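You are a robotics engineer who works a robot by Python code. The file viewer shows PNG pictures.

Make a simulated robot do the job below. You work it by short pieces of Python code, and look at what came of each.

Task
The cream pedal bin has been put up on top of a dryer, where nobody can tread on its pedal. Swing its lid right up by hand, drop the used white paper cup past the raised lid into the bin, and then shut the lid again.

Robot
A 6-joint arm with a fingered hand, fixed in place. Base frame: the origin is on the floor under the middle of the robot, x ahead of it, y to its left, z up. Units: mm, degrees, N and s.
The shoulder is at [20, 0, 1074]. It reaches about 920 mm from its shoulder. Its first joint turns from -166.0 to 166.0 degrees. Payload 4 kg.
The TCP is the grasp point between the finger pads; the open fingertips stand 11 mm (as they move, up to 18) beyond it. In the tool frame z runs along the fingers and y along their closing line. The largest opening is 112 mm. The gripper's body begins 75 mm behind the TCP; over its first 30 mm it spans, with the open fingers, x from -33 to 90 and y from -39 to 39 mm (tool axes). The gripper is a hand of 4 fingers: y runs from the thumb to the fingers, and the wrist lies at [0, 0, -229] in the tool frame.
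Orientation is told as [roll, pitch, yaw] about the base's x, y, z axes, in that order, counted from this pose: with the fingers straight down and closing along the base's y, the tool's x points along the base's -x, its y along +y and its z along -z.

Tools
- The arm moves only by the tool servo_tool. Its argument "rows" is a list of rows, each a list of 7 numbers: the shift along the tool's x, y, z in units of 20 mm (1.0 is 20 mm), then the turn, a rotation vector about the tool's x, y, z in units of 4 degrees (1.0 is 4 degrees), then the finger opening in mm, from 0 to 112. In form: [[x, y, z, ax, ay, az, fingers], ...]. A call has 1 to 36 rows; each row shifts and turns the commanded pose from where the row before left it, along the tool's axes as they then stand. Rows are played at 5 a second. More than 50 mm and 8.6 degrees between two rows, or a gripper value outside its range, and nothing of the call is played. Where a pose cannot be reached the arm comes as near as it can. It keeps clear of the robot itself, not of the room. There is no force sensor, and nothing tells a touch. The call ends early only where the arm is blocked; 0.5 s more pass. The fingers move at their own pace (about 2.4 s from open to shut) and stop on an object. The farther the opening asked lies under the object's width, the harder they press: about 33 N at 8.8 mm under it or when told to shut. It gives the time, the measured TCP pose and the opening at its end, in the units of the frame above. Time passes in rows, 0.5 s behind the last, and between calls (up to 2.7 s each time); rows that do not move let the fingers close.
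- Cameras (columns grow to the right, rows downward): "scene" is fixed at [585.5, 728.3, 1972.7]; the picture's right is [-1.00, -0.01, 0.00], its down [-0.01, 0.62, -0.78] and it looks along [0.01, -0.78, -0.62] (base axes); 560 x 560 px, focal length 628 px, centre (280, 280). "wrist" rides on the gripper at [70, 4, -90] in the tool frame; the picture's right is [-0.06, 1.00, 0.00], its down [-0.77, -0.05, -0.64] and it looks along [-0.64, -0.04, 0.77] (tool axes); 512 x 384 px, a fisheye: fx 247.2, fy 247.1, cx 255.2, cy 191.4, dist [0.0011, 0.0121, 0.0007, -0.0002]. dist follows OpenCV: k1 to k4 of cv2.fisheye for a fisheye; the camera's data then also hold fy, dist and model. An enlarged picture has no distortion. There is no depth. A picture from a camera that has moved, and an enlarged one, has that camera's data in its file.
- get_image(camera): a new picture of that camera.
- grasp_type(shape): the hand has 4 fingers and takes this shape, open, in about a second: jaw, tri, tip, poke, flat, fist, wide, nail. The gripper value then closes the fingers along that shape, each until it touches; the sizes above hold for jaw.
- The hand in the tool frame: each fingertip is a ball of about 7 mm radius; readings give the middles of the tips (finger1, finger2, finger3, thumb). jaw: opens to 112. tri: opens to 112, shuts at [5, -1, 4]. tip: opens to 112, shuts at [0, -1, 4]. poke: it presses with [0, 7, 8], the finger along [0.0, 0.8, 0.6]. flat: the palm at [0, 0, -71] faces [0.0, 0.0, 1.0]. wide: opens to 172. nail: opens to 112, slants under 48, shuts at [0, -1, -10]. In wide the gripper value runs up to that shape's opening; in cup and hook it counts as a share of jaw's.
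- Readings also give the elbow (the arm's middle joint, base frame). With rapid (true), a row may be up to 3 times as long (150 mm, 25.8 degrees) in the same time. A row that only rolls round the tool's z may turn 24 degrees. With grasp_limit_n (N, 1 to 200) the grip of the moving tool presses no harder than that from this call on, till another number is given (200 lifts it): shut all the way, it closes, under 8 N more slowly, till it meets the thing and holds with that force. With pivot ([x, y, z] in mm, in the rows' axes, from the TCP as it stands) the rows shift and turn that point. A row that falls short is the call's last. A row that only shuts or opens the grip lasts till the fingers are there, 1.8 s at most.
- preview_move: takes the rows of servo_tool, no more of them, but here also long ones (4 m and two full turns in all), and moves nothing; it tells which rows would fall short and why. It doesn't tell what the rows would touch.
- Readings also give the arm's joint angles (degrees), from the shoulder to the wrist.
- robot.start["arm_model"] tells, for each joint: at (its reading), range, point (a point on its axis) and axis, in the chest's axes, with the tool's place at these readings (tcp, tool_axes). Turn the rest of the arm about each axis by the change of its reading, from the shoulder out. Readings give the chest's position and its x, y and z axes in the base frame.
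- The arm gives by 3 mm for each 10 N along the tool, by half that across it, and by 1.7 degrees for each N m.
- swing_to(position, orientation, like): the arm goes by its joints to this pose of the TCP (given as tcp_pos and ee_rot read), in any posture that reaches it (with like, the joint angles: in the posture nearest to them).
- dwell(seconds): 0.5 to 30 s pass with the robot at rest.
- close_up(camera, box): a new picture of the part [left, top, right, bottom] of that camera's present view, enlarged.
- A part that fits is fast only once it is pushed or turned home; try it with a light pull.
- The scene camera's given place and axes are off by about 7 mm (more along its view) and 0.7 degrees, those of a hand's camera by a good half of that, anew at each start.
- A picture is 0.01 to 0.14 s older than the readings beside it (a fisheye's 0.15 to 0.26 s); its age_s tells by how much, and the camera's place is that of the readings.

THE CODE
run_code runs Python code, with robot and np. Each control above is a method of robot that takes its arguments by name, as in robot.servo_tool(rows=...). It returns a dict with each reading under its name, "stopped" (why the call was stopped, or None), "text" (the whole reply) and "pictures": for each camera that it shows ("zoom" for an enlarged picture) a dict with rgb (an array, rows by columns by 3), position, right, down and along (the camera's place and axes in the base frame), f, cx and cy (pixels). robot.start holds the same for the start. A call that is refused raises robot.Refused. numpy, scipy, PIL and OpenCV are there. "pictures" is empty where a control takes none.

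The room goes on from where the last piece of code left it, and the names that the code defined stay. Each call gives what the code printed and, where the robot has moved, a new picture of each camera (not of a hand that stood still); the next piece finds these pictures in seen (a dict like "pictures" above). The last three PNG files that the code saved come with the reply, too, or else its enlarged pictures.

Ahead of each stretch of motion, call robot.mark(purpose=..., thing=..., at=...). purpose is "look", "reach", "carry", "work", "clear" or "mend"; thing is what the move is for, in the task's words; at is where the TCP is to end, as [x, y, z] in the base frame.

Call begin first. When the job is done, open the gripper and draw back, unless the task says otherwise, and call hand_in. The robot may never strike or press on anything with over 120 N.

Request:
begin()

```text
The code runs in /workdir/runs/start0.
time_s: 0.0
tcp_pos: [291.4, 18.4, 1291.1]
ee_rot: [0.0, -0.1, 0.0]
finger_gap: 112.0
shape: jaw
fingertips: [[19.6, 62.0, 4.9], [0.7, 61.7, 5.0], [-18.2, 61.4, 5.0], [0.6, -64.1, 3.2]]
joint angles: [-3.6, -9.3, 0.0, 95.8, -0.2, 93.5, -86.2]
elbow: [-7.4, -0.7, 1465.4]
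chest position: [-0.3, -0.3, 1074.2]
chest axes: [[1.0, 0.0, 0.0], [0.0, 1.0, 0.0], [0.0, 0.0, 1.0]]
at 0 s; pictures: scene, wrist
```

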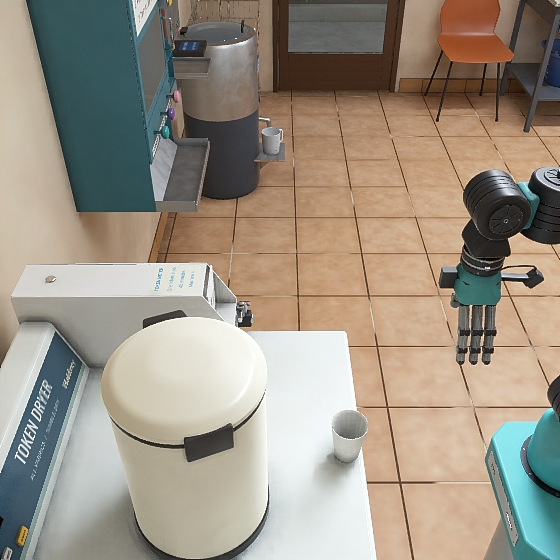

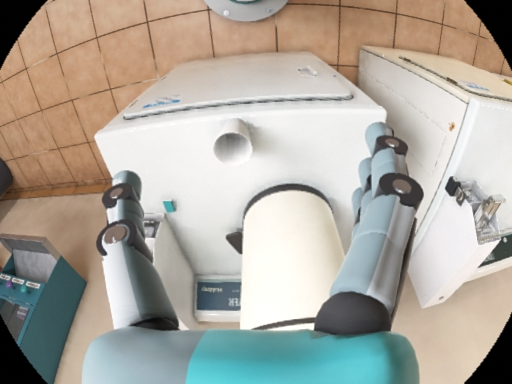

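```python
import json
print({k:v for k,v in robot.start.items() if k!='pictures'})
for c,p in robot.start['pictures'].items():
    print(c,{k:v for k,v in p.items() if k!='rgb'})
r=robot.close_up(camera='scene',box=[80,290,300,560])
r2=robot.close_up(camera='scene',box=[305,385,395,475])
r3=robot.close_up(camera='wrist',box=[180,100,380,340])
```

```text
{'stopped': None, 'text': 'time_s: 0.0\ntcp_pos: [291.4, 18.4, 1291.1]\nee_rot: [0.0, -0.1, 0.0]\nfinger_gap: 112.0\nshape: jaw\nfingertips: [[19.6, 62.0, 4.9], [0.7, 61.7, 5.0], [-18.2, 61.4, 5.0], [0.6, -64.1, 3.2]]\njoint angles: [-3.6, -9.3, 0.0, 95.8, -0.2, 93.5, -86.2]\nelbow: [-7.4, -0.7, 1465.4]\nchest position: [-0.3, -0.3, 1074.2]\nchest axes: [[1.0, 0.0, 0.0], [0.0, 1.0, 0.0], [0.0, 0.0, 1.0]]', 'time_s': 0.0, 'tcp_pos': [291.4, 18.4, 1291.1], 'ee_rot': [0.0, -0.1, 0.0], 'finger_gap': 112.0, 'shape': 'jaw', 'fingertips': [[19.6, 62.0, 4.9], [0.7, 61.7, 5.0], [-18.2, 61.4, 5.0], [0.6, -64.1, 3.2]], 'joint angles': [-3.6, -9.3, 0.0, 95.8, -0.2, 93.5, -86.2], 'elbow': [-7.4, -0.7, 1465.4], 'chest position': [-0.3, -0.3, 1074.2], 'chest axes': [[1.0, 0.0, 0.0], [0.0, 1.0, 0.0], [0.0, 0.0, 1.0]], 'arm_model': {'at': [-3.6, -9.31, 0.0, 95.76, -0.22, 93.54, -86.18], 'range': [[-164.0, 164.0], [-84.0, 118.0], [0.0, 0.0], [2.0, 147.0], [-84.0, 84.0], [-115.0, 115.0], [-172.0, 172.0]], 'point': [[20.0, 0.0, -164.7], [20.0, 0.0, 0.0], [1.2, -1.2, 115.0], [-6.0, -1.6, 389.4], [214.7, 12.3, 440.4], [292.0, 17.4, 445.3], [292.0, 17.4, 375.3]], 'axis': [[0.0, 0.0, -1.0], [-0.0628, 0.998, 0.0], [0.0, 0.0, 0.0], [-0.0628, 0.998, 0.0], [0.0618, 0.0039, -0.9981], [-0.0666, 0.9978, -0.0002], [0.0002, -0.0002, -1.0]], 'slides': [False, False, False, False, False, False, False], 'tcp': [292.0, 17.4, 216.5], 'tool_axes': [[-1.0, 0.0001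, -0.0002], [0.0001, 1.0, -0.0002], [0.0002, -0.0002, -1.0]]}}
scene {'position': array([ 585.5,  728.3, 1972.7]), 'right': array([-0.9999, -0.0104,  0.    ]), 'down': array([-0.0065,  0.6218, -0.7832]), 'along': array([ 0.0081, -0.7831, -0.6218]), 'f': 628.0, 'cx': 280.0, 'cy': 280.0, 'age_s': 0.024}
wrist {'position': array([ 222.6,   20.9, 1380.6]), 'right': array([ 0.0642,  0.998 , -0.0014]), 'down': array([ 0.7647, -0.0483,  0.6425]), 'along': array([ 0.6412, -0.0423, -0.7662]), 'f': 247.2, 'cx': 255.2, 'cy': 191.4, 'fy': 247.1, 'dist': array([ 0.0011,  0.0121,  0.0007, -0.0002]), 'model': 'fisheye', 'age_s': 0.162}
at 0 s; pictures: 002_zoom.png, 003_zoom.png, 004_zoom.png
```

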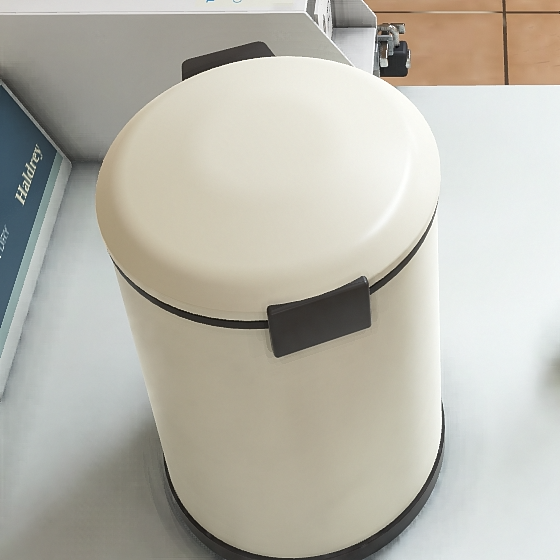

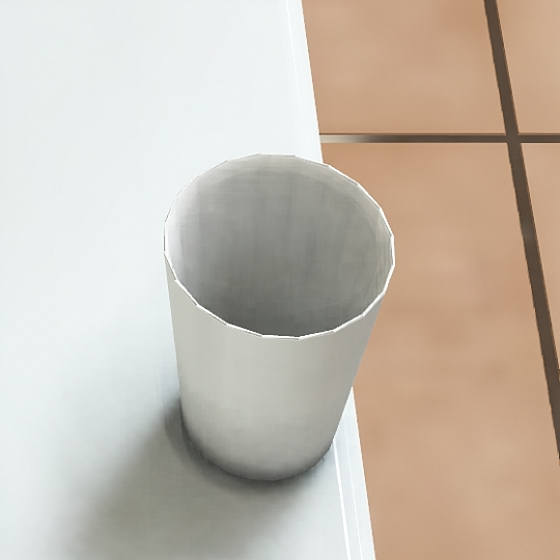

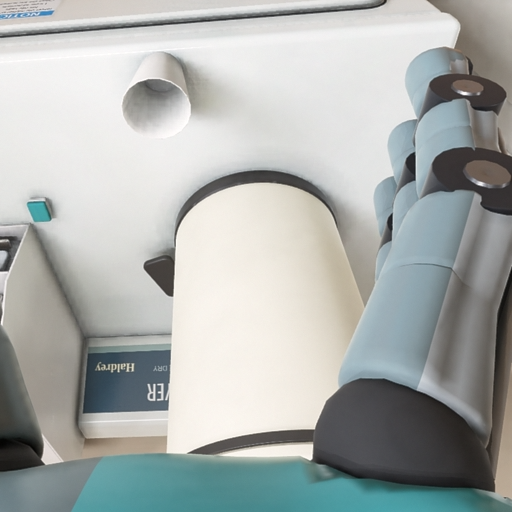

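```python
import numpy as np, cv2
from PIL import Image
from scipy.spatial.transform import Rotation as Rot
def ray(p,u,v):
    if p.get('model')=='fisheye':
        K=np.array([[p['f'],0,p['cx']],[0,p['fy'],p['cy']],[0,0,1.]])
        x,y=cv2.fisheye.undistortPoints(np.array([[[u,v]]],float),K,np.array(p['dist'],float).reshape(4,1))[0,0]
    else:
        x=(u-p['cx'])/p['f'];y=(v-p['cy'])/p['f']
    d=np.array(p['along'])+x*np.array(p['right'])+y*np.array(p['down'])
    return np.array(p['position'],float),d/np.linalg.norm(d)
def proj(p,P):
    P=np.atleast_2d(P).astype(float)-np.array(p['position'])
    c=np.stack([P@np.array(p['right']),P@np.array(p['down']),P@np.array(p['along'])],1)
    if p.get('model')=='fisheye':
        r=np.hypot(c[:,0],c[:,1]);th=np.arctan2(r,c[:,2]);k=p['dist']
        td=th*(1+k[0]*th**2+k[1]*th**4+k[2]*th**6+k[3]*th**8)
        return np.stack([p['cx']+p['f']*td*c[:,0]/r,p['cy']+p['fy']*td*c[:,1]/r],1)
    return np.stack([p['cx']+p['f']*c[:,0]/c[:,2],p['cy']+p['f']*c[:,1]/c[:,2]],1)
def atz(p,u,v,z):
    o,d=ray(p,u,v);return o+d*(z-o[2])/d[2]
def tri(*rs):
    A=np.zeros((3,3));b=np.zeros(3)
    for o,d in rs:
        M=np.eye(3)-np.outer(d,d);A+=M;b+=M@o
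    P=np.linalg.solve(A,b)
    return P,[round(float(np.linalg.norm(np.cross(P-o,d))),1) for o,d in rs]
np.set_printoptions(precision=1,suppress=True)
Zb=r['pictures']['zoom'];Zc=r2['pictures']['zoom'];Zw=r3['pictures']['zoom']
S0=robot.start['pictures']['scene'];W0=robot.start['pictures']['wrist']
print({k:v for k,v in Zw.items() if k!='rgb'})
print('cup rim',tri(ray(Zc,279,246),ray(Zw,156.5,108)))
a=robot.close_up(camera='scene',box=[120,290,220,390])
b=robot.close_up(camera='scene',box=[160,400,260,500])
c=robot.close_up(camera='scene',box=[0,230,280,510])
```

```text
{'position': array([ 222.6,   20.9, 1380.6]), 'right': array([ 0.1,  1. , -0. ]), 'down': array([ 0.8, -0. ,  0.6]), 'along': array([ 0.6, -0. , -0.8]), 'f': 432.0, 'cx': 195.8, 'cy': 183.7, 'age_s': 0.162}
cup rim (array([451.9, -41.7, 995.6]), [11.1, 11.1])
at 0 s; pictures: 005_zoom.png, 006_zoom.png, 007_zoom.png
```

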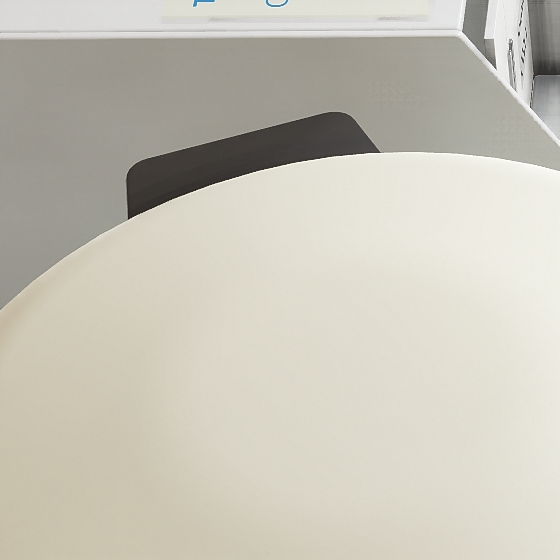

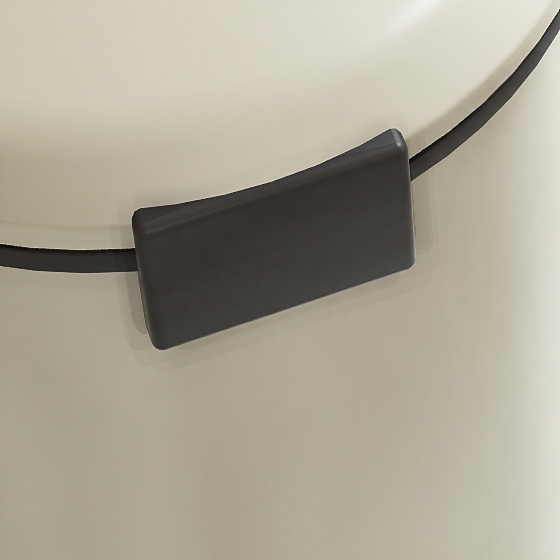

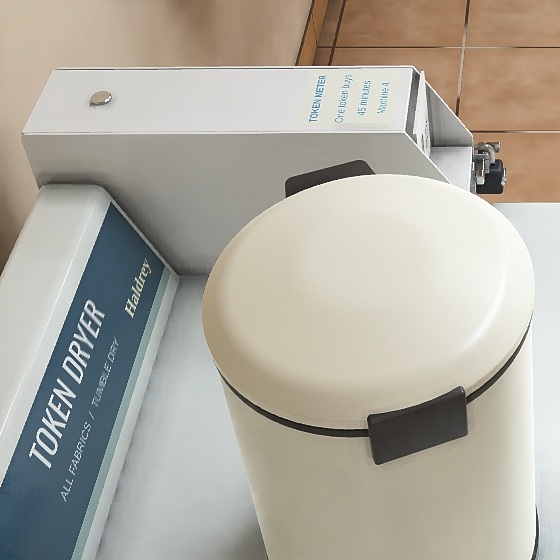

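```python
Zt=a['pictures']['zoom'];Zh=b['pictures']['zoom'];Zm=c['pictures']['zoom']
d1=robot.close_up(camera='scene',box=[430,250,550,370])['pictures']['zoom']
d2=robot.close_up(camera='wrist',box=[80,80,260,260])['pictures']['zoom']
d3=robot.close_up(camera='wrist',box=[200,160,380,340])['pictures']['zoom']
R0=np.diag([-1,1,-1.])
def Rof(e): return Rot.from_euler('xyz',e,degrees=True).as_matrix()@R0
R=Rof(robot.start['ee_rot']);T=np.array(robot.start['tcp_pos'])
tips=np.array(robot.start['fingertips'])@R.T+T
print(tips,proj(d1,tips))
for p in (d2,d3):print({k:v for k,v in p.items() if k!='rgb'})
```

```text
[[ 271.8   80.4 1286.2]
 [ 290.7   80.1 1286.1]
 [ 309.6   79.8 1286.1]
 [ 290.8  -45.7 1287.9]] [[307.8 570.5]
 [248.  569.5]
 [188.2 568.3]
 [161.7 302.2]]
{'position': array([ 222.6,   20.9, 1380.6]), 'right': array([ 0.1,  1. , -0. ]), 'down': array([ 0.8, -0. ,  0.6]), 'along': array([ 0.6, -0. , -0.8]), 'f': 538.1, 'cx': 500.6, 'cy': 322.2, 'age_s': 0.162}
{'position': array([ 222.6,   20.9, 1380.6]), 'right': array([ 0.1,  1. , -0. ]), 'down': array([ 0.8, -0. ,  0.6]), 'along': array([ 0.6, -0. , -0.8]), 'f': 569.6, 'cx': 148.2, 'cy': 79.3, 'age_s': 0.162}
at 0 s; pictures: 008_zoom.png, 009_zoom.png, 010_zoom.png
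```

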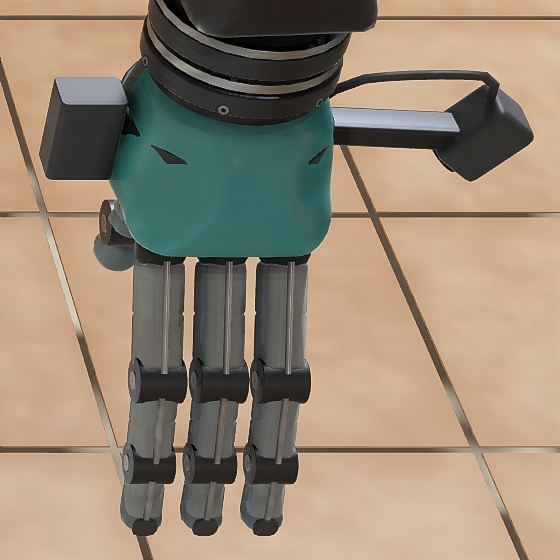

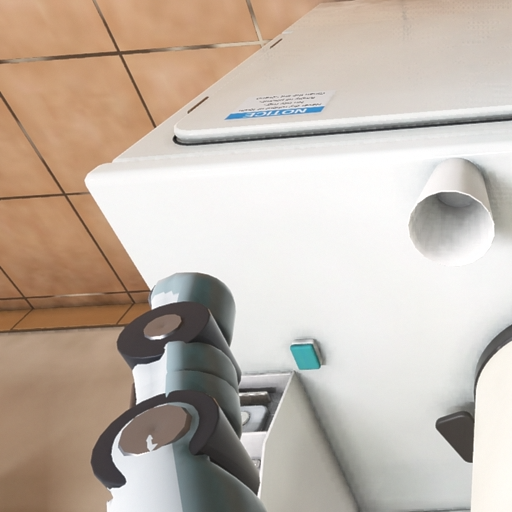

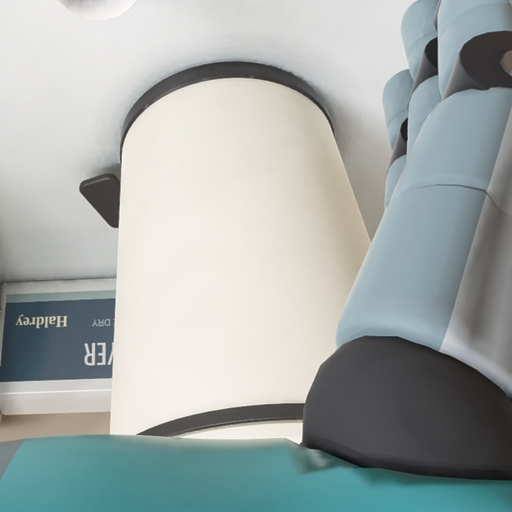

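```python
def ortho(p,z,xr,yr,s):
    xs=np.arange(xr[0],xr[1],s);ys=np.arange(yr[0],yr[1],s)
    X,Y=np.meshgrid(xs,ys)
    P=np.stack([X.ravel(),Y.ravel(),np.full(X.size,z)],1)
    uv=proj(p,P).astype(np.float32)
    return cv2.remap(p['rgb'],uv[:,0].reshape(X.shape),uv[:,1].reshape(X.shape),cv2.INTER_CUBIC)
o1=ortho(S0,0,(-600,1400),(-2600,200),4)
o2=ortho(W0,0,(-600,1400),(-2600,200),4)
Image.fromarray(np.hstack([o1,o2])).save('floor.png')
Image.fromarray(cv2.resize(S0['rgb'],None,fx=2,fy=2,interpolation=cv2.INTER_CUBIC)).save('s2.png')
Image.fromarray(cv2.resize(W0['rgb'],None,fx=2.5,fy=2.5,interpolation=cv2.INTER_CUBIC)).save('w2.png')
```

```text
at 0 s; pictures: floor.png, s2.png, w2.png
```

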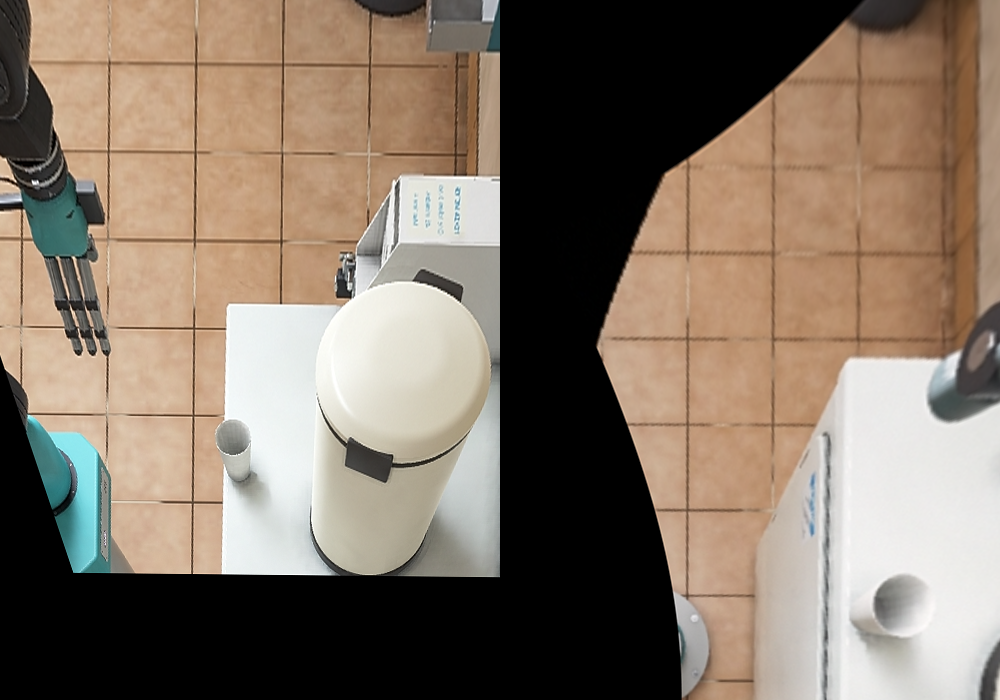

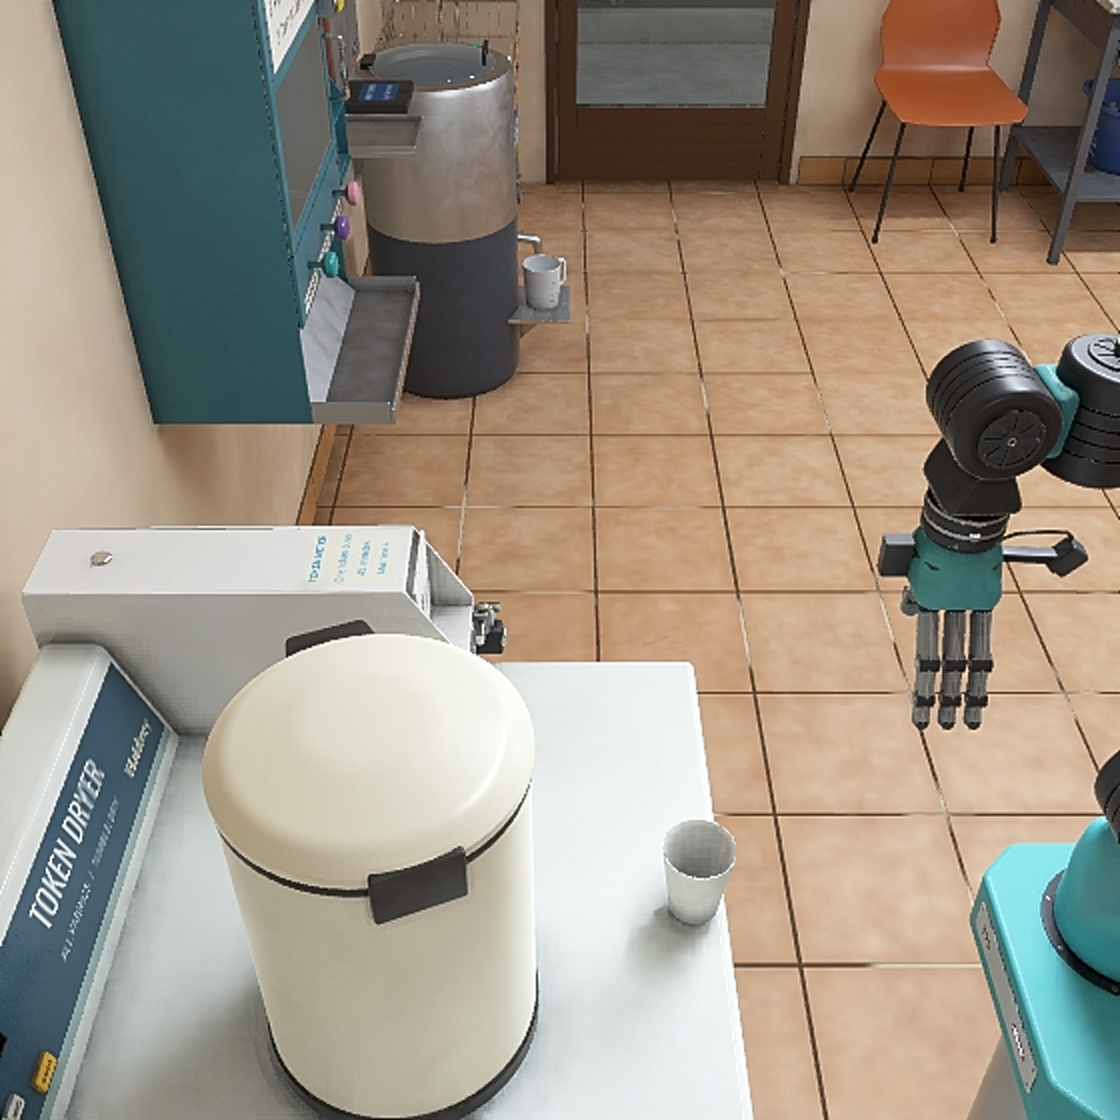

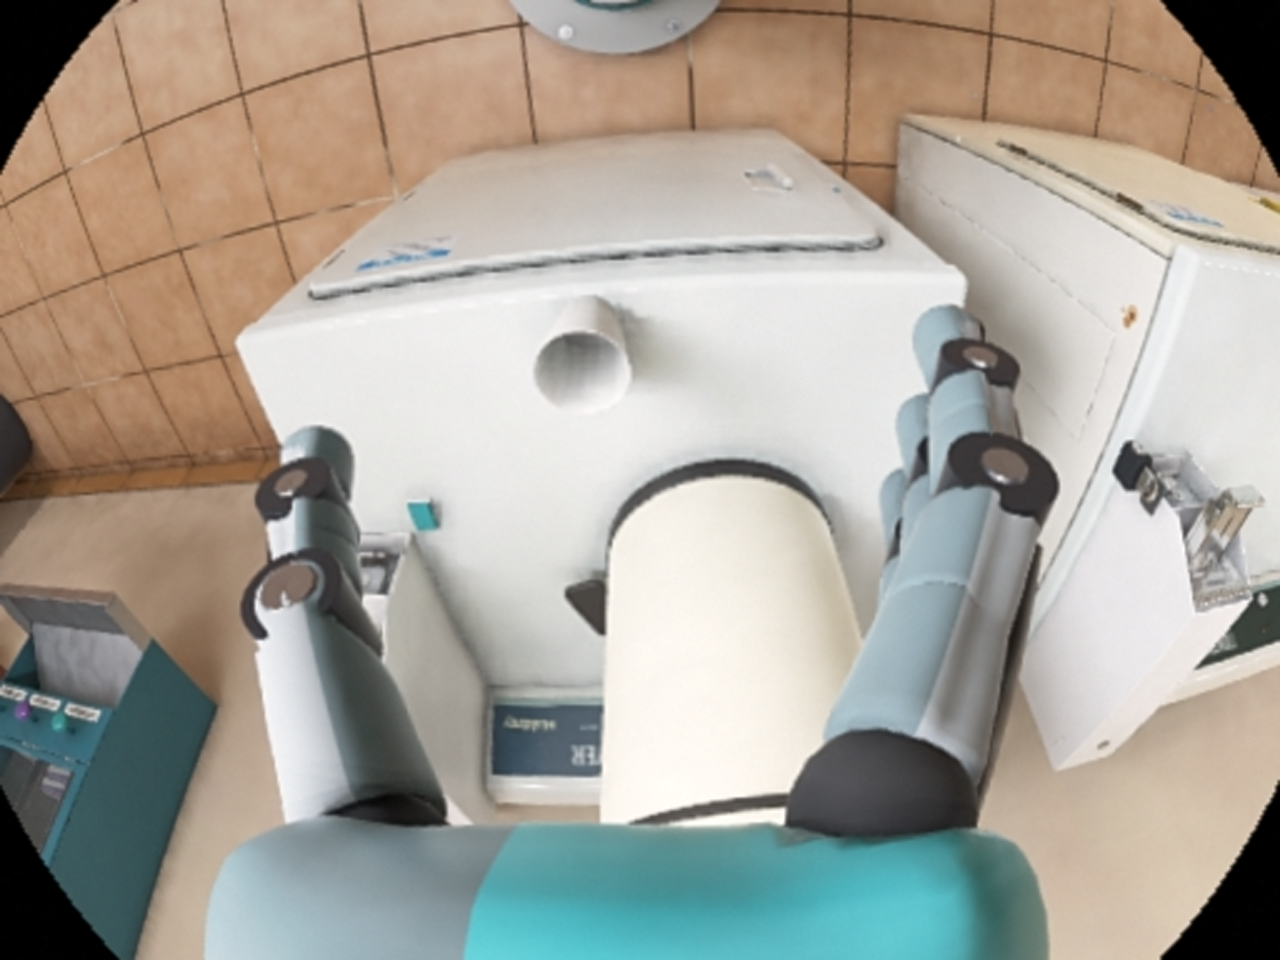

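```python
from scipy.ndimage import map_coordinates, gaussian_filter
from scipy.optimize import least_squares
def isfloor(rgb):
    h=cv2.cvtColor(np.ascontiguousarray(rgb).astype(np.uint8),cv2.COLOR_RGB2HSV).astype(float)
    return (h[...,0]>6)&(h[...,0]<18)&(h[...,1]>55)&(h[...,1]<150)&(h[...,2]>110)
def tilepts(p,x0,y0,pitch,ixs,iys,xr,yr,w=40):
    g=p['rgb'].astype(float).mean(2);m=isfloor(p['rgb']).astype(float)
    out=[];ts=np.arange(-w,w+.1,1.)
    for ax,idx,rng,c0 in ((0,ixs,yr,x0),(1,iys,xr,y0)):
        for i in idx:
            for s in np.arange(rng[0],rng[1],40.):
                P=np.zeros((len(ts),3));P[:,ax]=c0+i*pitch+ts;P[:,1-ax]=s
                uv=proj(p,P)
                if uv.min()<2 or uv[:,0].max()>g.shape[1]-3 or uv[:,1].max()>g.shape[0]-3: continue
                mm=map_coordinates(m,uv[:,::-1].T,order=1)
                if mm[:8].min()<.9 or mm[-8:].min()<.9: continue
                v=map_coordinates(g,uv[:,::-1].T,order=3)
                k=v.argmin();base=np.median(v)
                if base-v[k]<25 or k<8 or k>len(ts)-9: continue
                ww=np.clip((base-v)-.5*(base-v[k]),0,None);ww[np.abs(np.arange(len(ts))-k)>10]=0
                out.append((ax,i,*(uv*ww[:,None]).sum(0)/ww.sum()))
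    return np.array(out)
ts_=tilepts(S0,180,-592+350,350,range(-3,3),range(-8,0),(-900,1150),(-3000,-300),w=45)
tw_=tilepts(W0,152,-216,343,range(0,4),range(-6,5),(0,1150),(-2300,1400),w=40)
print(len(ts_),len(tw_))
def adj(p,q):
    Rr=Rot.from_rotvec(np.radians(q[3:6])).as_matrix()
    n=dict(p);n['position']=np.array(p['position'])+q[:3]
    for k in('right','down','along'):n[k]=Rr@np.array(p[k])
    return n
def rays(p,uv):
    uv=np.array(uv,float)
    if p.get('model')=='fisheye':
        K=np.array([[p['f'],0,p['cx']],[0,p['fy'],p['cy']],[0,0,1.]])
        xy=cv2.fisheye.undistortPoints(uv[None].copy(),K,np.array(p['dist'],float).reshape(4,1))[0]
    else: xy=(uv-[p['cx'],p['cy']])/p['f']
    return np.array(p['along'])+xy[:,:1]*np.array(p['right'])+xy[:,1:]*np.array(p['down'])
def tileres(p,t,g):
    d=rays(p,t[:,2:4]);o=p['position'];P=o+d*(-o[2]/d[:,2])[:,None]
    a=np.radians(g[3]);X=P[:,0]*np.cos(a)+P[:,1]*np.sin(a);Y=-P[:,0]*np.sin(a)+P[:,1]*np.cos(a)
    e=np.where(t[:,0]==0,X-g[0]-t[:,1]*g[2],Y-g[1]-t[:,1]*g[2])
    return e/(np.linalg.norm(P-o,axis=1)**2/o[2]/p['f'])
pairs=[((Zc,279,246),(d2,452,227)),((S0,345.5,331.5),(d2,86,178))]
def res(x):
    qs,qw,g=x[:6],x[6:12],x[12:16]
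    e=[qs[:3]/6,qs[3:]/.6,qw[:3]/3,qw[3:]/.35]
    e.append(tileres(adj(S0,qs),ts_,g)/1.0);e.append(tileres(adj(W0,qw),tw_,g)/1.0)
    e.append(((proj(adj(d1,qs),tips[:3])-np.array([[263,515],[202,515],[141,514]]))/5).ravel())
    for (a,b) in pairs:
        o1,r1=ray(adj(a[0],qs),*a[1:]);o2,r2=ray(adj(b[0],qw),*b[1:]);n=np.cross(r1,r2)
        e.append([(o1-o2)@n/np.linalg.norm(n)/2])
    return np.concatenate(e)
x0=np.r_[np.zeros(12),155,-220,343,0]
s=least_squares(res,x0,loss='soft_l1')
np.set_printoptions(precision=2,suppress=True)
print(s.x);e=res(s.x);print(np.std(e[12:-8]),e[-8:])
qs,qw=s.x[:6],s.x[6:12]
for a,b in pairs:print(tri(ray(adj(a[0],qs),*a[1:]),ray(adj(b[0],qw),*b[1:])))
```

```text
325 194
[  -6.7     1.87   -3.79    0.68    0.07   -0.54    0.33    2.17   -0.53
    0.25   -0.15   -0.04  150.68 -210.56  340.74    0.06]
0.14938137667878224 [-0.25  0.25  0.05  0.12  0.36  0.15  0.03 -0.01]
(array([444.19, -30.01, 992.91]), [0.0, 0.0])
(array([ 418.94, -377.66,  906.09]), [0.0, 0.0])
at 0 s; pictures: none, as the robot has not moved
```

```python
Zb_=adj(Zb,qs);Zt_=adj(Zt,qs);Zh_=adj(Zh,qs);Zm_=adj(Zm,qs);Zc_=adj(Zc,qs);S0_=adj(S0,qs)
d2_=adj(d2,qw);d3_=adj(d3,qw);Zw_=adj(Zw,qw);W0_=adj(W0,qw)
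def band(p,cols,r0,r1,th=120):
    g=p['rgb'].astype(float).mean(2);o=[]
    for u in cols:
        v=np.where(g[r0:r1,u]<th)[0]
        if len(v):o.append((u,r0+v.min()-.5,r0+v.max()+.5))
    return np.array(o)
b1=band(Zb,list(range(120,265,10))+list(range(375,436,8)),200,340,100)
b2=band(d3,range(170,300,10),395,433,130)
b3=band(d3,range(135,325,10),50,135,110)
print(b1.T,b2.T,b3.T,sep='\n')
g=Zb['rgb'].astype(float)
for v in (290,330,370,410): print(v,(g[v,:,0]-g[v,:,2])[110:165:2].astype(int),(g[v,:,0]-g[v,:,2])[432:450].astype(int))
```

```text
[[120.  130.  140.  150.  160.  170.  180.  190.  200.  210.  220.  230.
  240.  250.  260.  375.  383.  391.  399.  407.  415.  423.  431. ]
 [269.5 279.5 287.5 294.5 300.5 304.5 308.5 312.5 314.5 316.5 318.5 319.5
  320.5 320.5 319.5 282.5 277.5 270.5 263.5 255.5 245.5 234.5 219.5]
 [272.5 284.5 293.5 301.5 307.5 312.5 316.5 319.5 322.5 324.5 326.5 327.5
  328.5 328.5 328.5 290.5 285.5 278.5 271.5 262.5 252.5 240.5 220.5]]
[[170.  180.  190.  200.  210.  220.  230.  240.  250.  260.  270.  280.
  290. ]
 [420.5 417.5 415.5 412.5 410.5 409.5 407.5 406.5 405.5 404.5 403.5 403.5
  402.5]
 [432.5 432.5 431.5 429.5 427.5 425.5 424.5 423.5 422.5 421.5 420.5 420.5
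  419.5]]
[[135.  145.  155.  165.  175.  185.  195.  205.  215.  225.  235.  245.
  255.  265.  275.  285.  295.  305.  315. ]
 [102.5  92.5  84.5  78.5  73.5  69.5  66.5  63.5  62.5  61.5  60.5  61.5
   62.5  64.5  66.5  70.5  75.5  80.5  90.5]
 [119.5 108.5 100.5  94.5  89.5  85.5  82.5  80.5  78.5  77.5  77.5  77.5
   78.5  79.5  82.5  85.5  89.5  95.5 103.5]]
290 [-4 -4 -5 -4 -3  8 20 23 24 26 26 27 24 14  6  5 13 25 32 31 33 34 35 37
 39 39 38 39] [ 6  4  4  3  4  3  0 -1 -2 -2 -2 -3 -4 -3 -3 -2 -2 -2]
330 [-3 -3 -4 -4 -4 -4 -4 -4 -3 -3  3 17 22 23 25 26 26 26 28 27 27 27 27 28
 29 30 30 30] [ 7  5  5  4  3  3  2  1  0 -2 -3 -2 -3 -4 -3 -3 -4 -5]
370 [-5 -5 -6 -5 -5 -5 -4 -5 -4 -5 -5 -5 -6 -5 -6 -2 11 18 21 23 24 26 25 26
 28 27 28 28] [ 8  7  6  5  3  3  3  1 -2 -5 -6 -6 -6 -5 -5 -5 -5 -6]
410 [-5 -4 -4 -3 -2 -2 -3 -3 -3 -3 -3 -1 -1 -1 -1  0  0  1  1  2  3 12 20 22
 23 24 24 26] [ 6  6  5  5  5  4  4  3  0  3  0 -5 -7 -9 -8 -8 -8 -7]
at 0 s; pictures: none, as the robot has not moved
```

```python
def circ(p,uv,cx,cy,z,r):
    d=rays(p,uv);o=p['position'];P=o+d*((z-o[2])/d[:,2])[:,None]
    return np.hypot(P[:,0]-cx,P[:,1]-cy)-r
def sil(p,uv,cx,cy,r):
    d=rays(p,uv)[:,:2];d/=np.linalg.norm(d,axis=1)[:,None];w=np.array([cx,cy])-p['position'][:2]
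    return np.abs(d[:,0]*w[1]-d[:,1]*w[0])-r
def rb(x):
    cx,cy,r,zt,zb,rr,rbase,zbase=x
    return np.concatenate([
     sil(Zb_,[(120,290),(130,330),(141,370),(151,410),(438,290),(439,330),(440,370),(441,410)],cx,cy,r),
     sil(d3_,[(119,230),(115,330),(111,420),(345,175),(368,235)],cx,cy,r),
     circ(Zb_,b1[2:-2,[0,1]],cx,cy,zt,rr),circ(Zb_,b1[2:-2,[0,2]],cx,cy,zb,rr),
     circ(d3_,b2[:,[0,1]],cx,cy,zb,rr)*.3,circ(d3_,b2[3:,[0,2]],cx,cy,zt,rr)*.3,
     circ(d3_,b3[:,[0,1]],cx,cy,906,rbase),circ(d3_,b3[:,[0,2]],cx,cy,zbase,r),[(rr-r-1)*.5]])
sb=least_squares(rb,[700,80,110,1230,1220,111,113,925],loss='soft_l1')
print(sb.x,rb(sb.x))
```

```text
[ 722.49   82.75  121.17 1252.13 1243.13  123.27  120.79  933.38] [-0.04  0.42  0.2   0.71  0.08  0.24  0.41  0.59 -0.52 -0.75 -0.6  -2.17
 -0.3   0.09  0.13  0.28 -0.24 -0.26  0.23 -0.26 -0.35 -0.04 -0.11  0.19
  0.07 -0.5   0.13  0.63  0.3   0.47  0.65  0.53 -0.26  0.14  0.14  0.14
  0.03 -0.29 -0.16 -0.32 -0.08 -0.22  0.02 -0.15  0.03 -0.31  0.2  -0.11
  0.08 -0.22 -0.25  0.07  0.13 -0.09  0.24  0.26 -0.06  0.16  0.03 -0.
  0.05  0.19 -0.05  0.27 -0.04 -0.    0.15 -0.07 -0.19 -0.23 -0.17 -0.03
 -0.29  0.02  1.    0.17  0.01 -0.41 -0.52 -0.58 -0.8   0.03 -0.84 -0.77
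  0.22 -0.54 -0.33 -0.39  0.62  0.43  0.58  2.34  1.92  0.25  0.58  0.72
  0.5   0.52  0.51  0.28 -0.3   0.03 -0.1  -0.71 -0.45 -0.63  0.11 -0.66
 -0.32  0.1  -0.1  -0.13  0.55]
at 0 s; pictures: none, as the robot has not moved
```

```python
C=sb.x[:2]
for z in (1245,1255,1265,1275):
    A=atz(Zt_,126,163,z);B=atz(Zt_,347,108,z);M=(A+B)/2
    print('tab',z,A,B,'w',np.linalg.norm(A-B).round(1),'dir',np.degrees(np.arctan2(*(A-B)[1::-1])).round(1),'r',np.linalg.norm(M[:2]-C).round(1),'az',np.degrees(np.arctan2(*(M[:2]-C)[::-1])).round(1))
for z in (1245,1255,1265,1275):
    A=atz(Zh_,140,228,z);B=atz(Zh_,407,143,z);M=(A+B)/2
    print('hinge top',z,A,B,'w',np.linalg.norm(A-B).round(1),'dir',np.degrees(np.arctan2(*(A-B)[1::-1])).round(1),'r',np.linalg.norm(M[:2]-C).round(1),'az',np.degrees(np.arctan2(*(M[:2]-C)[::-1])).round(1))
for z in (1215,1225,1235):
    A=atz(Zh_,155,351,z);B=atz(Zh_,416,265,z);M=(A+B)/2
    print('hinge bot',z,A,B,'w',np.linalg.norm(A-B).round(1),'dir',np.degrees(np.arctan2(*(A-B)[1::-1])).round(1),'r',np.linalg.norm(M[:2]-C).round(1),'az',np.degrees(np.arctan2(*(M[:2]-C)[::-1])).round(1))
# lid silhouette -> profile bound
sp=[(Zt_,20,295),(Zt_,130,218),(Zt_,250,171),(Zt_,400,152),(Zt_,540,166),(Zb_,96,200),(Zb_,440,170),(Zb_,415,108),(Zb_,120,130)]
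for rr in (123,120,115,110,100,90,70,40,0.):
    zs=[]
    for p,u,v in sp:
        o,d=ray(p,u,v);t=np.arange(500,1500,.2);P=o+t[:,None]*d;k=np.hypot(P[:,0]-C[0],P[:,1]-C[1])<=max(rr,1)
        zs.append(P[k,2].min() if k.any() else np.nan)
    print(rr,np.array(zs))
# token meter
print(tri(ray(Zm_,178,276),ray(adj(W0,qw),195.5,273.5)))
for z in (1100,1150,1200):print(z,atz(Zm_,408,133,z),atz(Zm_,22,134,z),atz(Zm_,416,67,z))
print('meter foot',atz(d2_,296,372,906), 'pedal',atz(d3_,80,183,930),atz(d3_,112,173,930))
```

```text
tab 1245 [ 811.82  -53.86 1245.  ] [ 747.96  -78.98 1245.  ] w 68.6 dir 21.5 r 159.8 az -69.0
tab 1255 [ 808.6   -43.03 1255.  ] [ 745.62  -67.8  1255.  ] w 67.7 dir 21.5 r 148.6 az -68.4
tab 1265 [ 805.38  -32.2  1265.  ] [ 743.29  -56.62 1265.  ] w 66.7 dir 21.5 r 137.3 az -67.8
tab 1275 [ 802.16  -21.37 1275.  ] [ 740.95  -45.45 1275.  ] w 65.8 dir 21.5 r 126.1 az -67.1
hinge top 1245 [ 710.36  194.53 1245.  ] [ 645.68  168.4  1245.  ] w 69.8 dir 22.0 r 108.3 az 114.3
hinge top 1255 [ 708.54  201.93 1255.  ] [ 644.76  176.16 1255.  ] w 68.8 dir 22.0 r 115.8 az 113.3
hinge top 1265 [ 706.72  209.33 1265.  ] [ 643.83  183.92 1265.  ] w 67.8 dir 22.0 r 123.3 az 112.5
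hinge top 1275 [ 704.9   216.73 1275.  ] [ 642.91  191.68 1275.  ] w 66.9 dir 22.0 r 130.8 az 111.8
hinge bot 1215 [ 707.67  209.41 1215.  ] [ 643.86  183.61 1215.  ] w 68.8 dir 22.0 r 123.0 az 112.3
hinge bot 1225 [ 705.96  216.32 1225.  ] [ 643.    190.86 1225.  ] w 67.9 dir 22.0 r 130.0 az 111.7
hinge bot 1235 [ 704.25  223.22 1235.  ] [ 642.14  198.11 1235.  ] w 67.0 dir 22.0 r 137.1 az 111.1
123 [1260.85 1262.24 1262.98 1262.29 1262.41 1261.63     nan 1261.69 1263.53]
120 [1264.55 1265.21 1265.66 1264.97 1265.51     nan     nan 1268.16 1268.11]
115 [1270.85 1270.2  1270.21 1269.65 1270.65     nan     nan 1280.69 1276.28]
110 [1277.42 1275.19 1274.76 1274.2  1275.91     nan     nan 1298.43 1285.14]
100 [1291.39 1285.43 1283.85 1283.31 1286.59     nan     nan     nan 1308.28]
90 [1307.95 1296.08 1293.08 1292.55 1297.8      nan     nan     nan     nan]
70 [    nan 1319.13 1311.54 1311.16 1323.06     nan     nan     nan     nan]
40 [    nan     nan 1340.17 1340.34     nan     nan     nan     nan     nan]
0.0 [nan nan nan nan nan nan nan nan nan]
(array([1014.67, -254.85,  905.04]), [1.7, 1.7])
1100 [ 740.03 -281.84 1100.  ] [1148.9  -279.21 1100.  ] [ 741.85 -396.55 1100.  ]
1150 [ 730.75 -223.6  1150.  ] [1116.09 -221.13 1150.  ] [ 732.47 -331.72 1150.  ]
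1200 [ 721.47 -165.37 1200.  ] [1083.29 -163.05 1200.  ] [ 723.09 -266.88 1200.  ]
meter foot [ 685.45 -261.32  906.  ] pedal [760.87 -93.89 930.  ] [745.12 -53.   930.  ]
at 0 s; pictures: none, as the robot has not moved
```

```python
am=robot.start['arm_model'];CH=np.array(robot.start['chest position'])
q0=np.array(am['at']);PT=np.array(am['point']);AX=np.array(am['axis']);RG=np.array(am['range']);J=[0,1,3,4,5,6]
def fk(q,full=False):
    Rr=np.eye(3);t=np.zeros(3);pts=[]
    for i in J:
        pts.append(Rr@PT[i]+t+CH)
        Ri=Rot.from_rotvec(AX[i]/np.linalg.norm(AX[i])*np.radians(q[i]-q0[i])).as_matrix()
        t=t+Rr@(PT[i]-Ri@PT[i]);Rr=Rr@Ri
    P=Rr@np.array(am['tcp'])+t+CH;M=Rr@np.array(am['tool_axes']).T
    return (P,M,np.array(pts)) if full else (P,M)
def ik(P,M,qi=None):
    qi=q0.copy() if qi is None else np.array(qi,float)
    def f(x):
        q=qi.copy();q[J]=x;p,m=fk(q)
        return np.r_[p-P,Rot.from_matrix(m@M.T).as_rotvec()*200]
    s=least_squares(f,np.clip(qi[J],RG[J,0]+.01,RG[J,1]-.01),bounds=(RG[J,0],RG[J,1]))
    q=qi.copy();q[J]=s.x;return q,np.linalg.norm(s.fun)
az=np.radians(21.8);Av=np.array([np.cos(az),np.sin(az),0]);Fv=np.array([np.sin(az),-np.cos(az),0]);Uv=np.array([0,0,1.])
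C3=np.r_[C,0];H=C3-125*Fv+1258*Uv
def Rlid(th): return Rot.from_rotvec(-Av*np.radians(th)).as_matrix()
print(Rlid(90)@Fv)
def hand(th,beta,roll,pitch=0,rf=136,lat=-15,z=1258):
    M=np.stack([-Fv,Uv,Av],1)
    M=M@Rot.from_euler('YXZ',[beta,-pitch,roll],degrees=True).as_matrix()
    P=C3+rf*Fv+lat*Av+z*Uv
    return H+Rlid(th)@(P-H),Rlid(th)@M
P,M=hand(0,20,15);print(P,M)
for beta in (0,10,20,30):
    q=np.array([0,30,0,60,0,0,-40.])
    for th in (0,30,60,90,110):
        P,M=hand(th,beta,15);q,e=ik(P,M,q);print(beta,th,P.round(),q.round(),round(e,1))
```

```text
[-0.  0.  1.]
[ 759.07  -49.1  1258.  ] [[-0.64  0.17  0.75]
 [ 0.72 -0.19  0.67]
 [ 0.26  0.97 -0.  ]]
0 0 [ 759.  -49. 1258.] [ 20.  39.   0.  77. -45. -20.  -4.] 0.0
0 30 [ 746.  -17. 1388.] [ 16.  31.   0.  66. -38.  -5. -19.] 0.0
0 60 [ 711.   72. 1484.] [  6.  24.   0.  60. -28.   6. -42.] 0.0
0 90 [ 662.  193. 1519.] [-13.  18.   0.  63.  -9.   9. -73.] 0.0
0 110 [ 629.  276. 1503.] [-27.  16.   0.  68.   5.   6. -95.] 0.0
10 0 [ 759.  -49. 1258.] [ 24.  46.   0.  65. -57. -12.  -2.] 0.0
10 30 [ 746.  -17. 1388.] [ 20.  39.   0.  47. -51.   7. -12.] 0.0
10 60 [ 711.   72. 1484.] [  9.  31.   0.  39. -40.  24. -32.] 0.0
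10 90 [ 662.  193. 1519.] [-12.  21.   0.  49. -11.  29. -71.] 0.0
10 110 [ 629.  276. 1503.] [-30.  19.   0.  56.  12.  24. -98.] 0.0
20 0 [ 759.  -49. 1258.] [ 26.  56.   0.  42. -68.  -3.   7.] 0.0
20 30 [ 746.  -17. 1388.] [ 23.  51.   0.  18. -63.  18.   5.] 13.9
20 60 [ 711.   72. 1484.] [ 11.  39.   0.  20. -50.  36. -20.] 20.8
20 90 [ 662.  193. 1519.] [-11.  34.   0.  16. -18.  58. -63.] 3.1
20 110 [ 629.  276. 1503.] [ -35.   39.    0.    8.   37.   57. -122.] 0.0
30 0 [ 759.  -49. 1258.] [ 27.  68.   0.  14. -75.   1.  22.] 17.0
30 30 [ 746.  -17. 1388.] [ 23.  51.   0.  18. -68.  18.   6.] 42.4
30 60 [ 711.   72. 1484.] [ 11.  38.   0.  22. -53.  38. -19.] 49.0
30 90 [ 662.  193. 1519.] [-14.  34.   0.  14. -12.  65. -67.] 27.9
30 110 [ 629.  276. 1503.] [ -34.   33.    0.   21.   34.   56. -117.] 25.7
at 0 s; pictures: none, as the robot has not moved
```

```python
def box(xr,yr,zr,n=5):
    g=np.stack(np.meshgrid(np.linspace(*xr,n),np.linspace(*yr,n),np.linspace(*zr,n)),-1).reshape(-1,3);return np.c_[g,np.zeros(len(g))]
def poly(ps,r):
    ps=np.array(ps,float);return np.vstack([np.c_[np.linspace(a,b,5),np.full(5,r)] for a,b in zip(ps[:-1],ps[1:])])
def parts(gap):
    t=gap/2+7;k=(63-t)/56
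    d={'cam':np.vstack([box((55,94),(-16,22),(-122,-78)),box((30,70),(-10,10),(-135,-110))]),
     'palm':np.vstack([box((-33,33),(-39,39),(-160,-75)),box((-60,-33),(-20,20),(-170,-115))]),
     'thumb':poly([(0,-30,-75),(0,-55+10*k,-35),(0,-62+35*k,-12),(0,-t,6)],10)}
    d['thumb'][-2:,3]=7.5
    for n,x in (('f1',19),('f2',0),('f3',-19)):
        d[n]=poly([(x,30,-75),(x,55-10*k,-35),(x,62-35*k,-12),(x,t,6)],9);d[n][-2:,3]=7.5
    return d
prof=np.array([[123,1250],[123,1260],[120,1264],[115,1270],[110,1274],[100,1282],[85,1287],[50,1292],[0,1294]],float)
pf=np.vstack([np.linspace(a,b,8) for a,b in zip(prof[:-1],prof[1:])]+[np.linspace([0,1250],[123,1250],40)])
def dlid(X,th):
    Y=(X-H)@Rlid(th)+H;rr=np.hypot(Y[:,0]-C[0],Y[:,1]-C[1]);z=Y[:,2]
    d=np.min(np.hypot(rr[:,None]-pf[:,0],z[:,None]-pf[:,1]),1)
    ins=(rr<123)&(z>1250)&(z<np.interp(rr,prof[:0:-1,0],prof[:0:-1,1]))
    return np.where(ins,-d,d)
def dbody(X):
    rr=np.hypot(X[:,0]-C[0],X[:,1]-C[1]);a=rr-123;b=X[:,2]-1252
    return np.where((a<0)&(b<0),np.maximum(a,b),np.hypot(np.maximum(a,0),np.maximum(b,0)))
def clear(P,M,th,gap):
    o={}
    for n,g in parts(gap).items():
        X=g[:,:3]@M.T+P;o[n]=int(round((np.minimum(dlid(X,th),dbody(X))-g[:,3]).min()))
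    return o
for beta,roll,pitch in [(20,15,0),(20,0,0),(15,20,0),(15,20,-10),(10,25,0),(10,15,-15),(10,30,-10),(5,25,0),(20,15,-10)]:
    print(beta,roll,pitch,clear(*hand(0,beta,roll,pitch,lat=-22),0,20))
    q=np.array([0,30,0,60,0,0,-40.]);l=[]
    for th in (0,30,60,90,110):
        P,M=hand(th,beta,roll,pitch,lat=-22);q,e=ik(P,M,q);l.append((int(q[3]),int(q[4]),round(e)))
    print('   ',l)
```

```text
20 15 0 {'cam': 25, 'palm': 39, 'thumb': 1, 'f1': 5, 'f2': 14, 'f3': 26}
    [(45, -69, 0), (18, -64, 12), (20, -51, 19), (16, -19, 0), (4, 41, 0)]
20 0 0 {'cam': 25, 'palm': 44, 'thumb': 4, 'f1': -2, 'f2': 11, 'f3': 25}
    [(45, -69, 0), (18, -64, 12), (20, -51, 19), (16, -19, 0), (4, 41, 0)]
15 20 0 {'cam': 21, 'palm': 32, 'thumb': -2, 'f1': 7, 'f2': 15, 'f3': 28}
    [(57, -63, 0), (31, -59, 0), (19, -50, 4), (2, -29, 8), (2, 40, 13)]
15 20 -10 {'cam': 27, 'palm': 34, 'thumb': 0, 'f1': 4, 'f2': 14, 'f3': 27}
    [(51, -60, 0), (20, -57, 2), (19, -38, 1), (2, 30, 8), (2, 53, 7)]
10 25 0 {'cam': 19, 'palm': 24, 'thumb': -4, 'f1': 9, 'f2': 16, 'f3': 29}
    [(66, -58, 0), (49, -51, 0), (42, -39, 0), (51, -10, 0), (57, 12, 0)]
10 15 -15 {'cam': 18, 'palm': 30, 'thumb': 2, 'f1': 2, 'f2': 13, 'f3': 27}
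    [(57, -53, 0), (42, -42, 0), (43, -16, 0), (48, 21, 0), (54, 37, 0)]
10 30 -10 {'cam': 29, 'palm': 24, 'thumb': -4, 'f1': 9, 'f2': 16, 'f3': 29}
    [(61, -54, 0), (46, -45, 0), (44, -25, 0), (51, 10, 0), (57, 29, 0)]
5 25 0 {'cam': 12, 'palm': 16, 'thumb': -5, 'f1': 9, 'f2': 17, 'f3': 30}
    [(73, -52, 0), (59, -45, 0), (54, -33, 0), (58, -9, 0), (64, 8, 0)]
20 15 -10 {'cam': 30, 'palm': 42, 'thumb': 2, 'f1': 2, 'f2': 12, 'f3': 25}
    [(34, -68, 0), (20, -60, 16), (20, -40, 15), (16, 21, 0), (21, 48, 1)]
at 0 s; pictures: none, as the robot has not moved
```

```python
from scipy.spatial.transform import Slerp
def mkrows(P0,M0,poses):
    rows=[];P,M=np.array(P0,float),M0
    for Pn,Mn,g in poses:
        rows.append([*(M.T@(Pn-P)/20),*(Rot.from_matrix(M.T@Mn).as_rotvec(degrees=True)/4),float(g)]);P,M=Pn,Mn
    a=np.array(rows);assert np.linalg.norm(a[:,:3],axis=1).max()<2.5 and np.linalg.norm(a[:,3:6],axis=1).max()<2.15,(np.linalg.norm(a[:,:3],axis=1).max(),np.linalg.norm(a[:,3:6],axis=1).max())
    return a.tolist()
def ease(n,k=.7):
    t=np.arange(1,n+1)/n;return (1-k)*t+k*(1-np.cos(np.pi*t))/2
def bez(pts,t):
    p=[np.array(x,float) for x in pts]
    while len(p)>1:p=[a+(b-a)*t for a,b in zip(p[:-1],p[1:])]
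    return p[0]
def path(pts,M0,M1,g0,g1,n,k=.7):
    sl=Slerp([0,1],Rot.from_matrix([M0,M1]))
    return [(bez(pts,t),sl(min(t,1)).as_matrix(),g0+(g1-g0)*min(t,1)) for t in ease(n,k)]
def check(poses,th,q,step=2):
    for i,(P,M,g) in enumerate(poses):
        q,e=ik(P,M,q)
        if i%step==0 or i==len(poses)-1:print(i,P.round(),q[J].round(),round(e,1),clear(P,M,th[i] if hasattr(th,'__len__') else th,g))
    return q
cur=dict(P=T.copy(),M=R.copy(),q=q0.copy());log=[]
def go(poses,**kw):
    r=robot.servo_tool(rows=mkrows(cur['P'],cur['M'],poses),**kw)
    Pm=np.array(r['tcp_pos']);Mm=Rof(r['ee_rot'])
    print(r['text']);print('stopped',r['stopped'],'err',Pm-poses[-1][0],Rot.from_matrix(Mm@poses[-1][1].T).as_rotvec(degrees=True))
    cur.update(P=poses[-1][0].copy(),M=poses[-1][1].copy(),Pm=Pm,Mm=Mm,q=np.array(r['joint angles']),r=r);log.append(r)
    if r['stopped']:cur.update(P=Pm,M=Mm)
    return r
Pg,Mg=hand(0,15,10,-6,lat=-20)
Ppre=Pg-60*Mg[:,2]+8*Fv
ps=path([T,(450,-110,1300),Ppre-60*Mg[:,2],Ppre],R,Mg,112,44,20)
check(ps,0,q0)
print(robot.preview_move(rows=mkrows(T,R,ps))['text'])
```

```text
0 [ 301.   11. 1292.] [  -9.   -8.   94.   28.   93. -108.] 0.0 {'cam': 363, 'palm': 286, 'thumb': 312, 'f1': 310, 'f2': 291, 'f3': 272}
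2 [ 332.  -11. 1293.] [  -7.    3.   82.   78.   96. -156.] 0.0 {'cam': 343, 'palm': 267, 'thumb': 292, 'f1': 278, 'f2': 259, 'f3': 241}
4 [ 380.  -40. 1293.] [   3.   12.   71.   84.  104. -167.] 1.9 {'cam': 315, 'palm': 240, 'thumb': 262, 'f1': 231, 'f2': 214, 'f3': 197}
6 [ 441.  -68. 1291.] [  12.   22.   58.   84.  115. -168.] 4.0 {'cam': 273, 'palm': 214, 'thumb': 221, 'f1': 178, 'f2': 164, 'f3': 151}
8 [ 508.  -91. 1286.] [  12.   32.   41.   84.  115. -159.] 34.7 {'cam': 230, 'palm': 193, 'thumb': 176, 'f1': 129, 'f2': 120, 'f3': 112}
10 [ 574. -105. 1280.] [  12.   43.   20.   84.  115. -145.] 65.4 {'cam': 191, 'palm': 178, 'thumb': 133, 'f1': 92, 'f2': 90, 'f3': 89}
12 [ 630. -110. 1274.] [  11.   52.    2.   84.  115. -130.] 87.8 {'cam': 157, 'palm': 155, 'thumb': 97, 'f1': 70, 'f2': 74, 'f3': 79}
14 [ 670. -108. 1269.] [  10.   53.    2.   84.  115. -122.] 122.1 {'cam': 126, 'palm': 132, 'thumb': 72, 'f1': 58, 'f2': 65, 'f3': 75}
16 [ 694. -102. 1266.] [  10.   53.    2.   84.  115. -116.] 151.9 {'cam': 99, 'palm': 112, 'thumb': 55, 'f1': 50, 'f2': 60, 'f3': 71}
18 [ 707.  -96. 1265.] [   9.   53.    2.   84.  115. -111.] 170.7 {'cam': 81, 'palm': 97, 'thumb': 44, 'f1': 46, 'f2': 56, 'f3': 68}
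19 [ 710.  -94. 1264.] [   9.   53.    2.   84.  115. -109.] 176.1 {'cam': 76, 'palm': 93, 'thumb': 41, 'f1': 44, 'f2': 54, 'f3': 66}
would fall short: row 7, 9, 10, 11, 12, 13, 14, 15, 16, 17, 18, 19, 20 (row 7: joint 4 at its end (1 is at the shoulder); short by 34.0 mm and 7.0 degrees; another posture of the arm reaches the last pose)
fingertips at the last pose, as now bent (base frame): [[715.0, -82.0, 1327.0], [726.0, -97.0, 1323.0], [737.0, -112.0, 1320.0], [701.0, -89.0, 1200.0]]
at 0 s; pictures: scene, wrist
```

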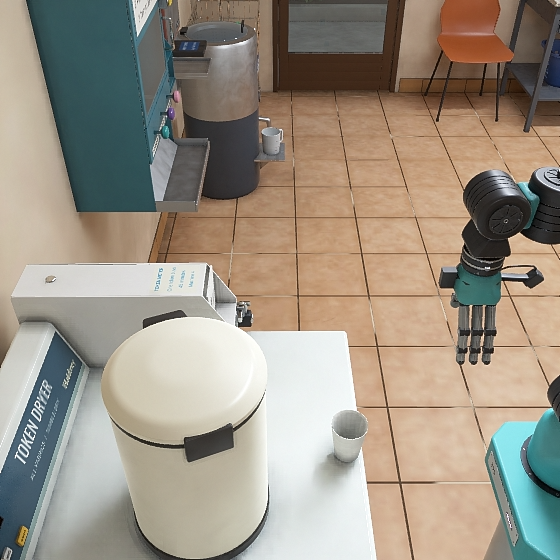

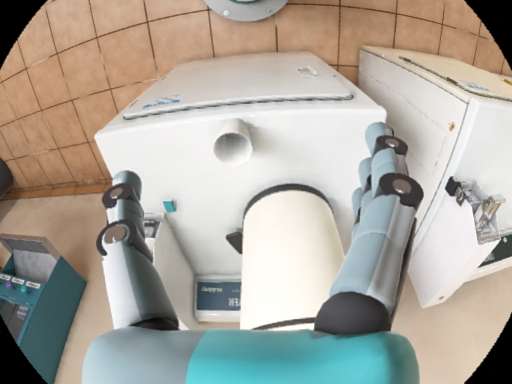

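```python
qpre,e=ik(Ppre,Mg,[20,30,0,60,-50,0,0]);print(qpre,e)
Pv=Ppre-70*Mg[:,2]
qv,e=ik(Pv,Mg,qpre);print(qv,e)
def jpath(qs_,g0,g1,n,k=.7):
    return [(*fk(bez(qs_,t)),g0+(g1-g0)*min(t,1)) for t in ease(n,k)]
ps=jpath([q0,qv,qpre],112,44,26,k=.8)
q=q0
for i,(P,M,g) in enumerate(ps):
    if i%2:print(i,P.round(),M[:,2],clear(P,M,0,g))
a=np.array(mkrows(T,R,ps));print(np.linalg.norm(a[:,:3],axis=1)*20,np.linalg.norm(a[:,3:6],axis=1)*4)
print(robot.preview_move(rows=a.tolist())['text'])
```

```text
[ 31.8   44.62   0.    61.92 -67.81  -0.18  -5.38] 3.7326882867505457e-13
[ 39.2   40.4    0.    70.05 -74.81   0.8   -9.82] 3.3713123888765955e-13
1 [ 326.   13. 1285.] [ 0.06  0.   -1.  ] {'cam': 341, 'palm': 266, 'thumb': 289, 'f1': 283, 'f2': 264, 'f3': 245}
3 [ 384.    6. 1276.] [ 0.17  0.03 -0.98] {'cam': 294, 'palm': 218, 'thumb': 239, 'f1': 219, 'f2': 201, 'f3': 183}
5 [ 456.   -4. 1265.] [ 0.31  0.09 -0.95] {'cam': 230, 'palm': 164, 'thumb': 179, 'f1': 142, 'f2': 125, 'f3': 108}
7 [ 529.  -15. 1255.] [ 0.46  0.19 -0.87] {'cam': 164, 'palm': 120, 'thumb': 121, 'f1': 66, 'f2': 52, 'f3': 41}
9 [ 591.  -29. 1249.] [ 0.58  0.31 -0.75] {'cam': 115, 'palm': 97, 'thumb': 77, 'f1': 11, 'f2': 8, 'f3': 8}
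11 [ 635.  -46. 1250.] [ 0.68  0.43 -0.6 ] {'cam': 90, 'palm': 85, 'thumb': 52, 'f1': 0, 'f2': 5, 'f3': 12}
13 [ 662.  -65. 1254.] [ 0.74  0.51 -0.44] {'cam': 85, 'palm': 88, 'thumb': 45, 'f1': 13, 'f2': 21, 'f3': 31}
15 [ 678.  -82. 1259.] [ 0.77  0.56 -0.3 ] {'cam': 87, 'palm': 97, 'thumb': 46, 'f1': 31, 'f2': 41, 'f3': 52}
17 [ 688.  -94. 1263.] [ 0.79  0.58 -0.2 ] {'cam': 90, 'palm': 103, 'thumb': 49, 'f1': 45, 'f2': 54, 'f3': 66}
19 [ 696.  -99. 1264.] [ 0.79  0.59 -0.14] {'cam': 88, 'palm': 104, 'thumb': 49, 'f1': 50, 'f2': 60, 'f3': 72}
21 [ 702.  -99. 1265.] [ 0.8   0.59 -0.12] {'cam': 84, 'palm': 101, 'thumb': 47, 'f1': 50, 'f2': 60, 'f3': 71}
23 [ 707.  -96. 1265.] [ 0.8   0.6  -0.11] {'cam': 79, 'palm': 96, 'thumb': 44, 'f1': 47, 'f2': 57, 'f3': 69}
25 [ 710.  -94. 1264.] [ 0.8  0.6 -0.1] {'cam': 76, 'palm': 93, 'thumb': 41, 'f1': 44, 'f2': 54, 'f3': 66}
[14.36 20.86 27.15 32.29 35.95 37.9  38.05 36.5  33.59 29.79 25.67 21.72
 18.29 15.43 13.03 10.86  8.82  6.92  5.27  4.04  3.34  3.04  2.87  2.59
  2.12  1.47] [1.66 2.64 3.49 4.3  5.06 5.79 6.48 7.1  7.6  7.92 8.03 7.9  7.54 6.97
 6.24 5.4  4.51 3.62 2.78 2.03 1.4  0.89 0.52 0.26 0.1  0.03]
every row is in reach
fingertips at the last pose, as now bent (base frame): [[715.0, -82.0, 1327.0], [726.0, -97.0, 1323.0], [737.0, -112.0, 1320.0], [701.0, -88.0, 1200.0]]
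at 0 s; pictures: scene, wrist
```

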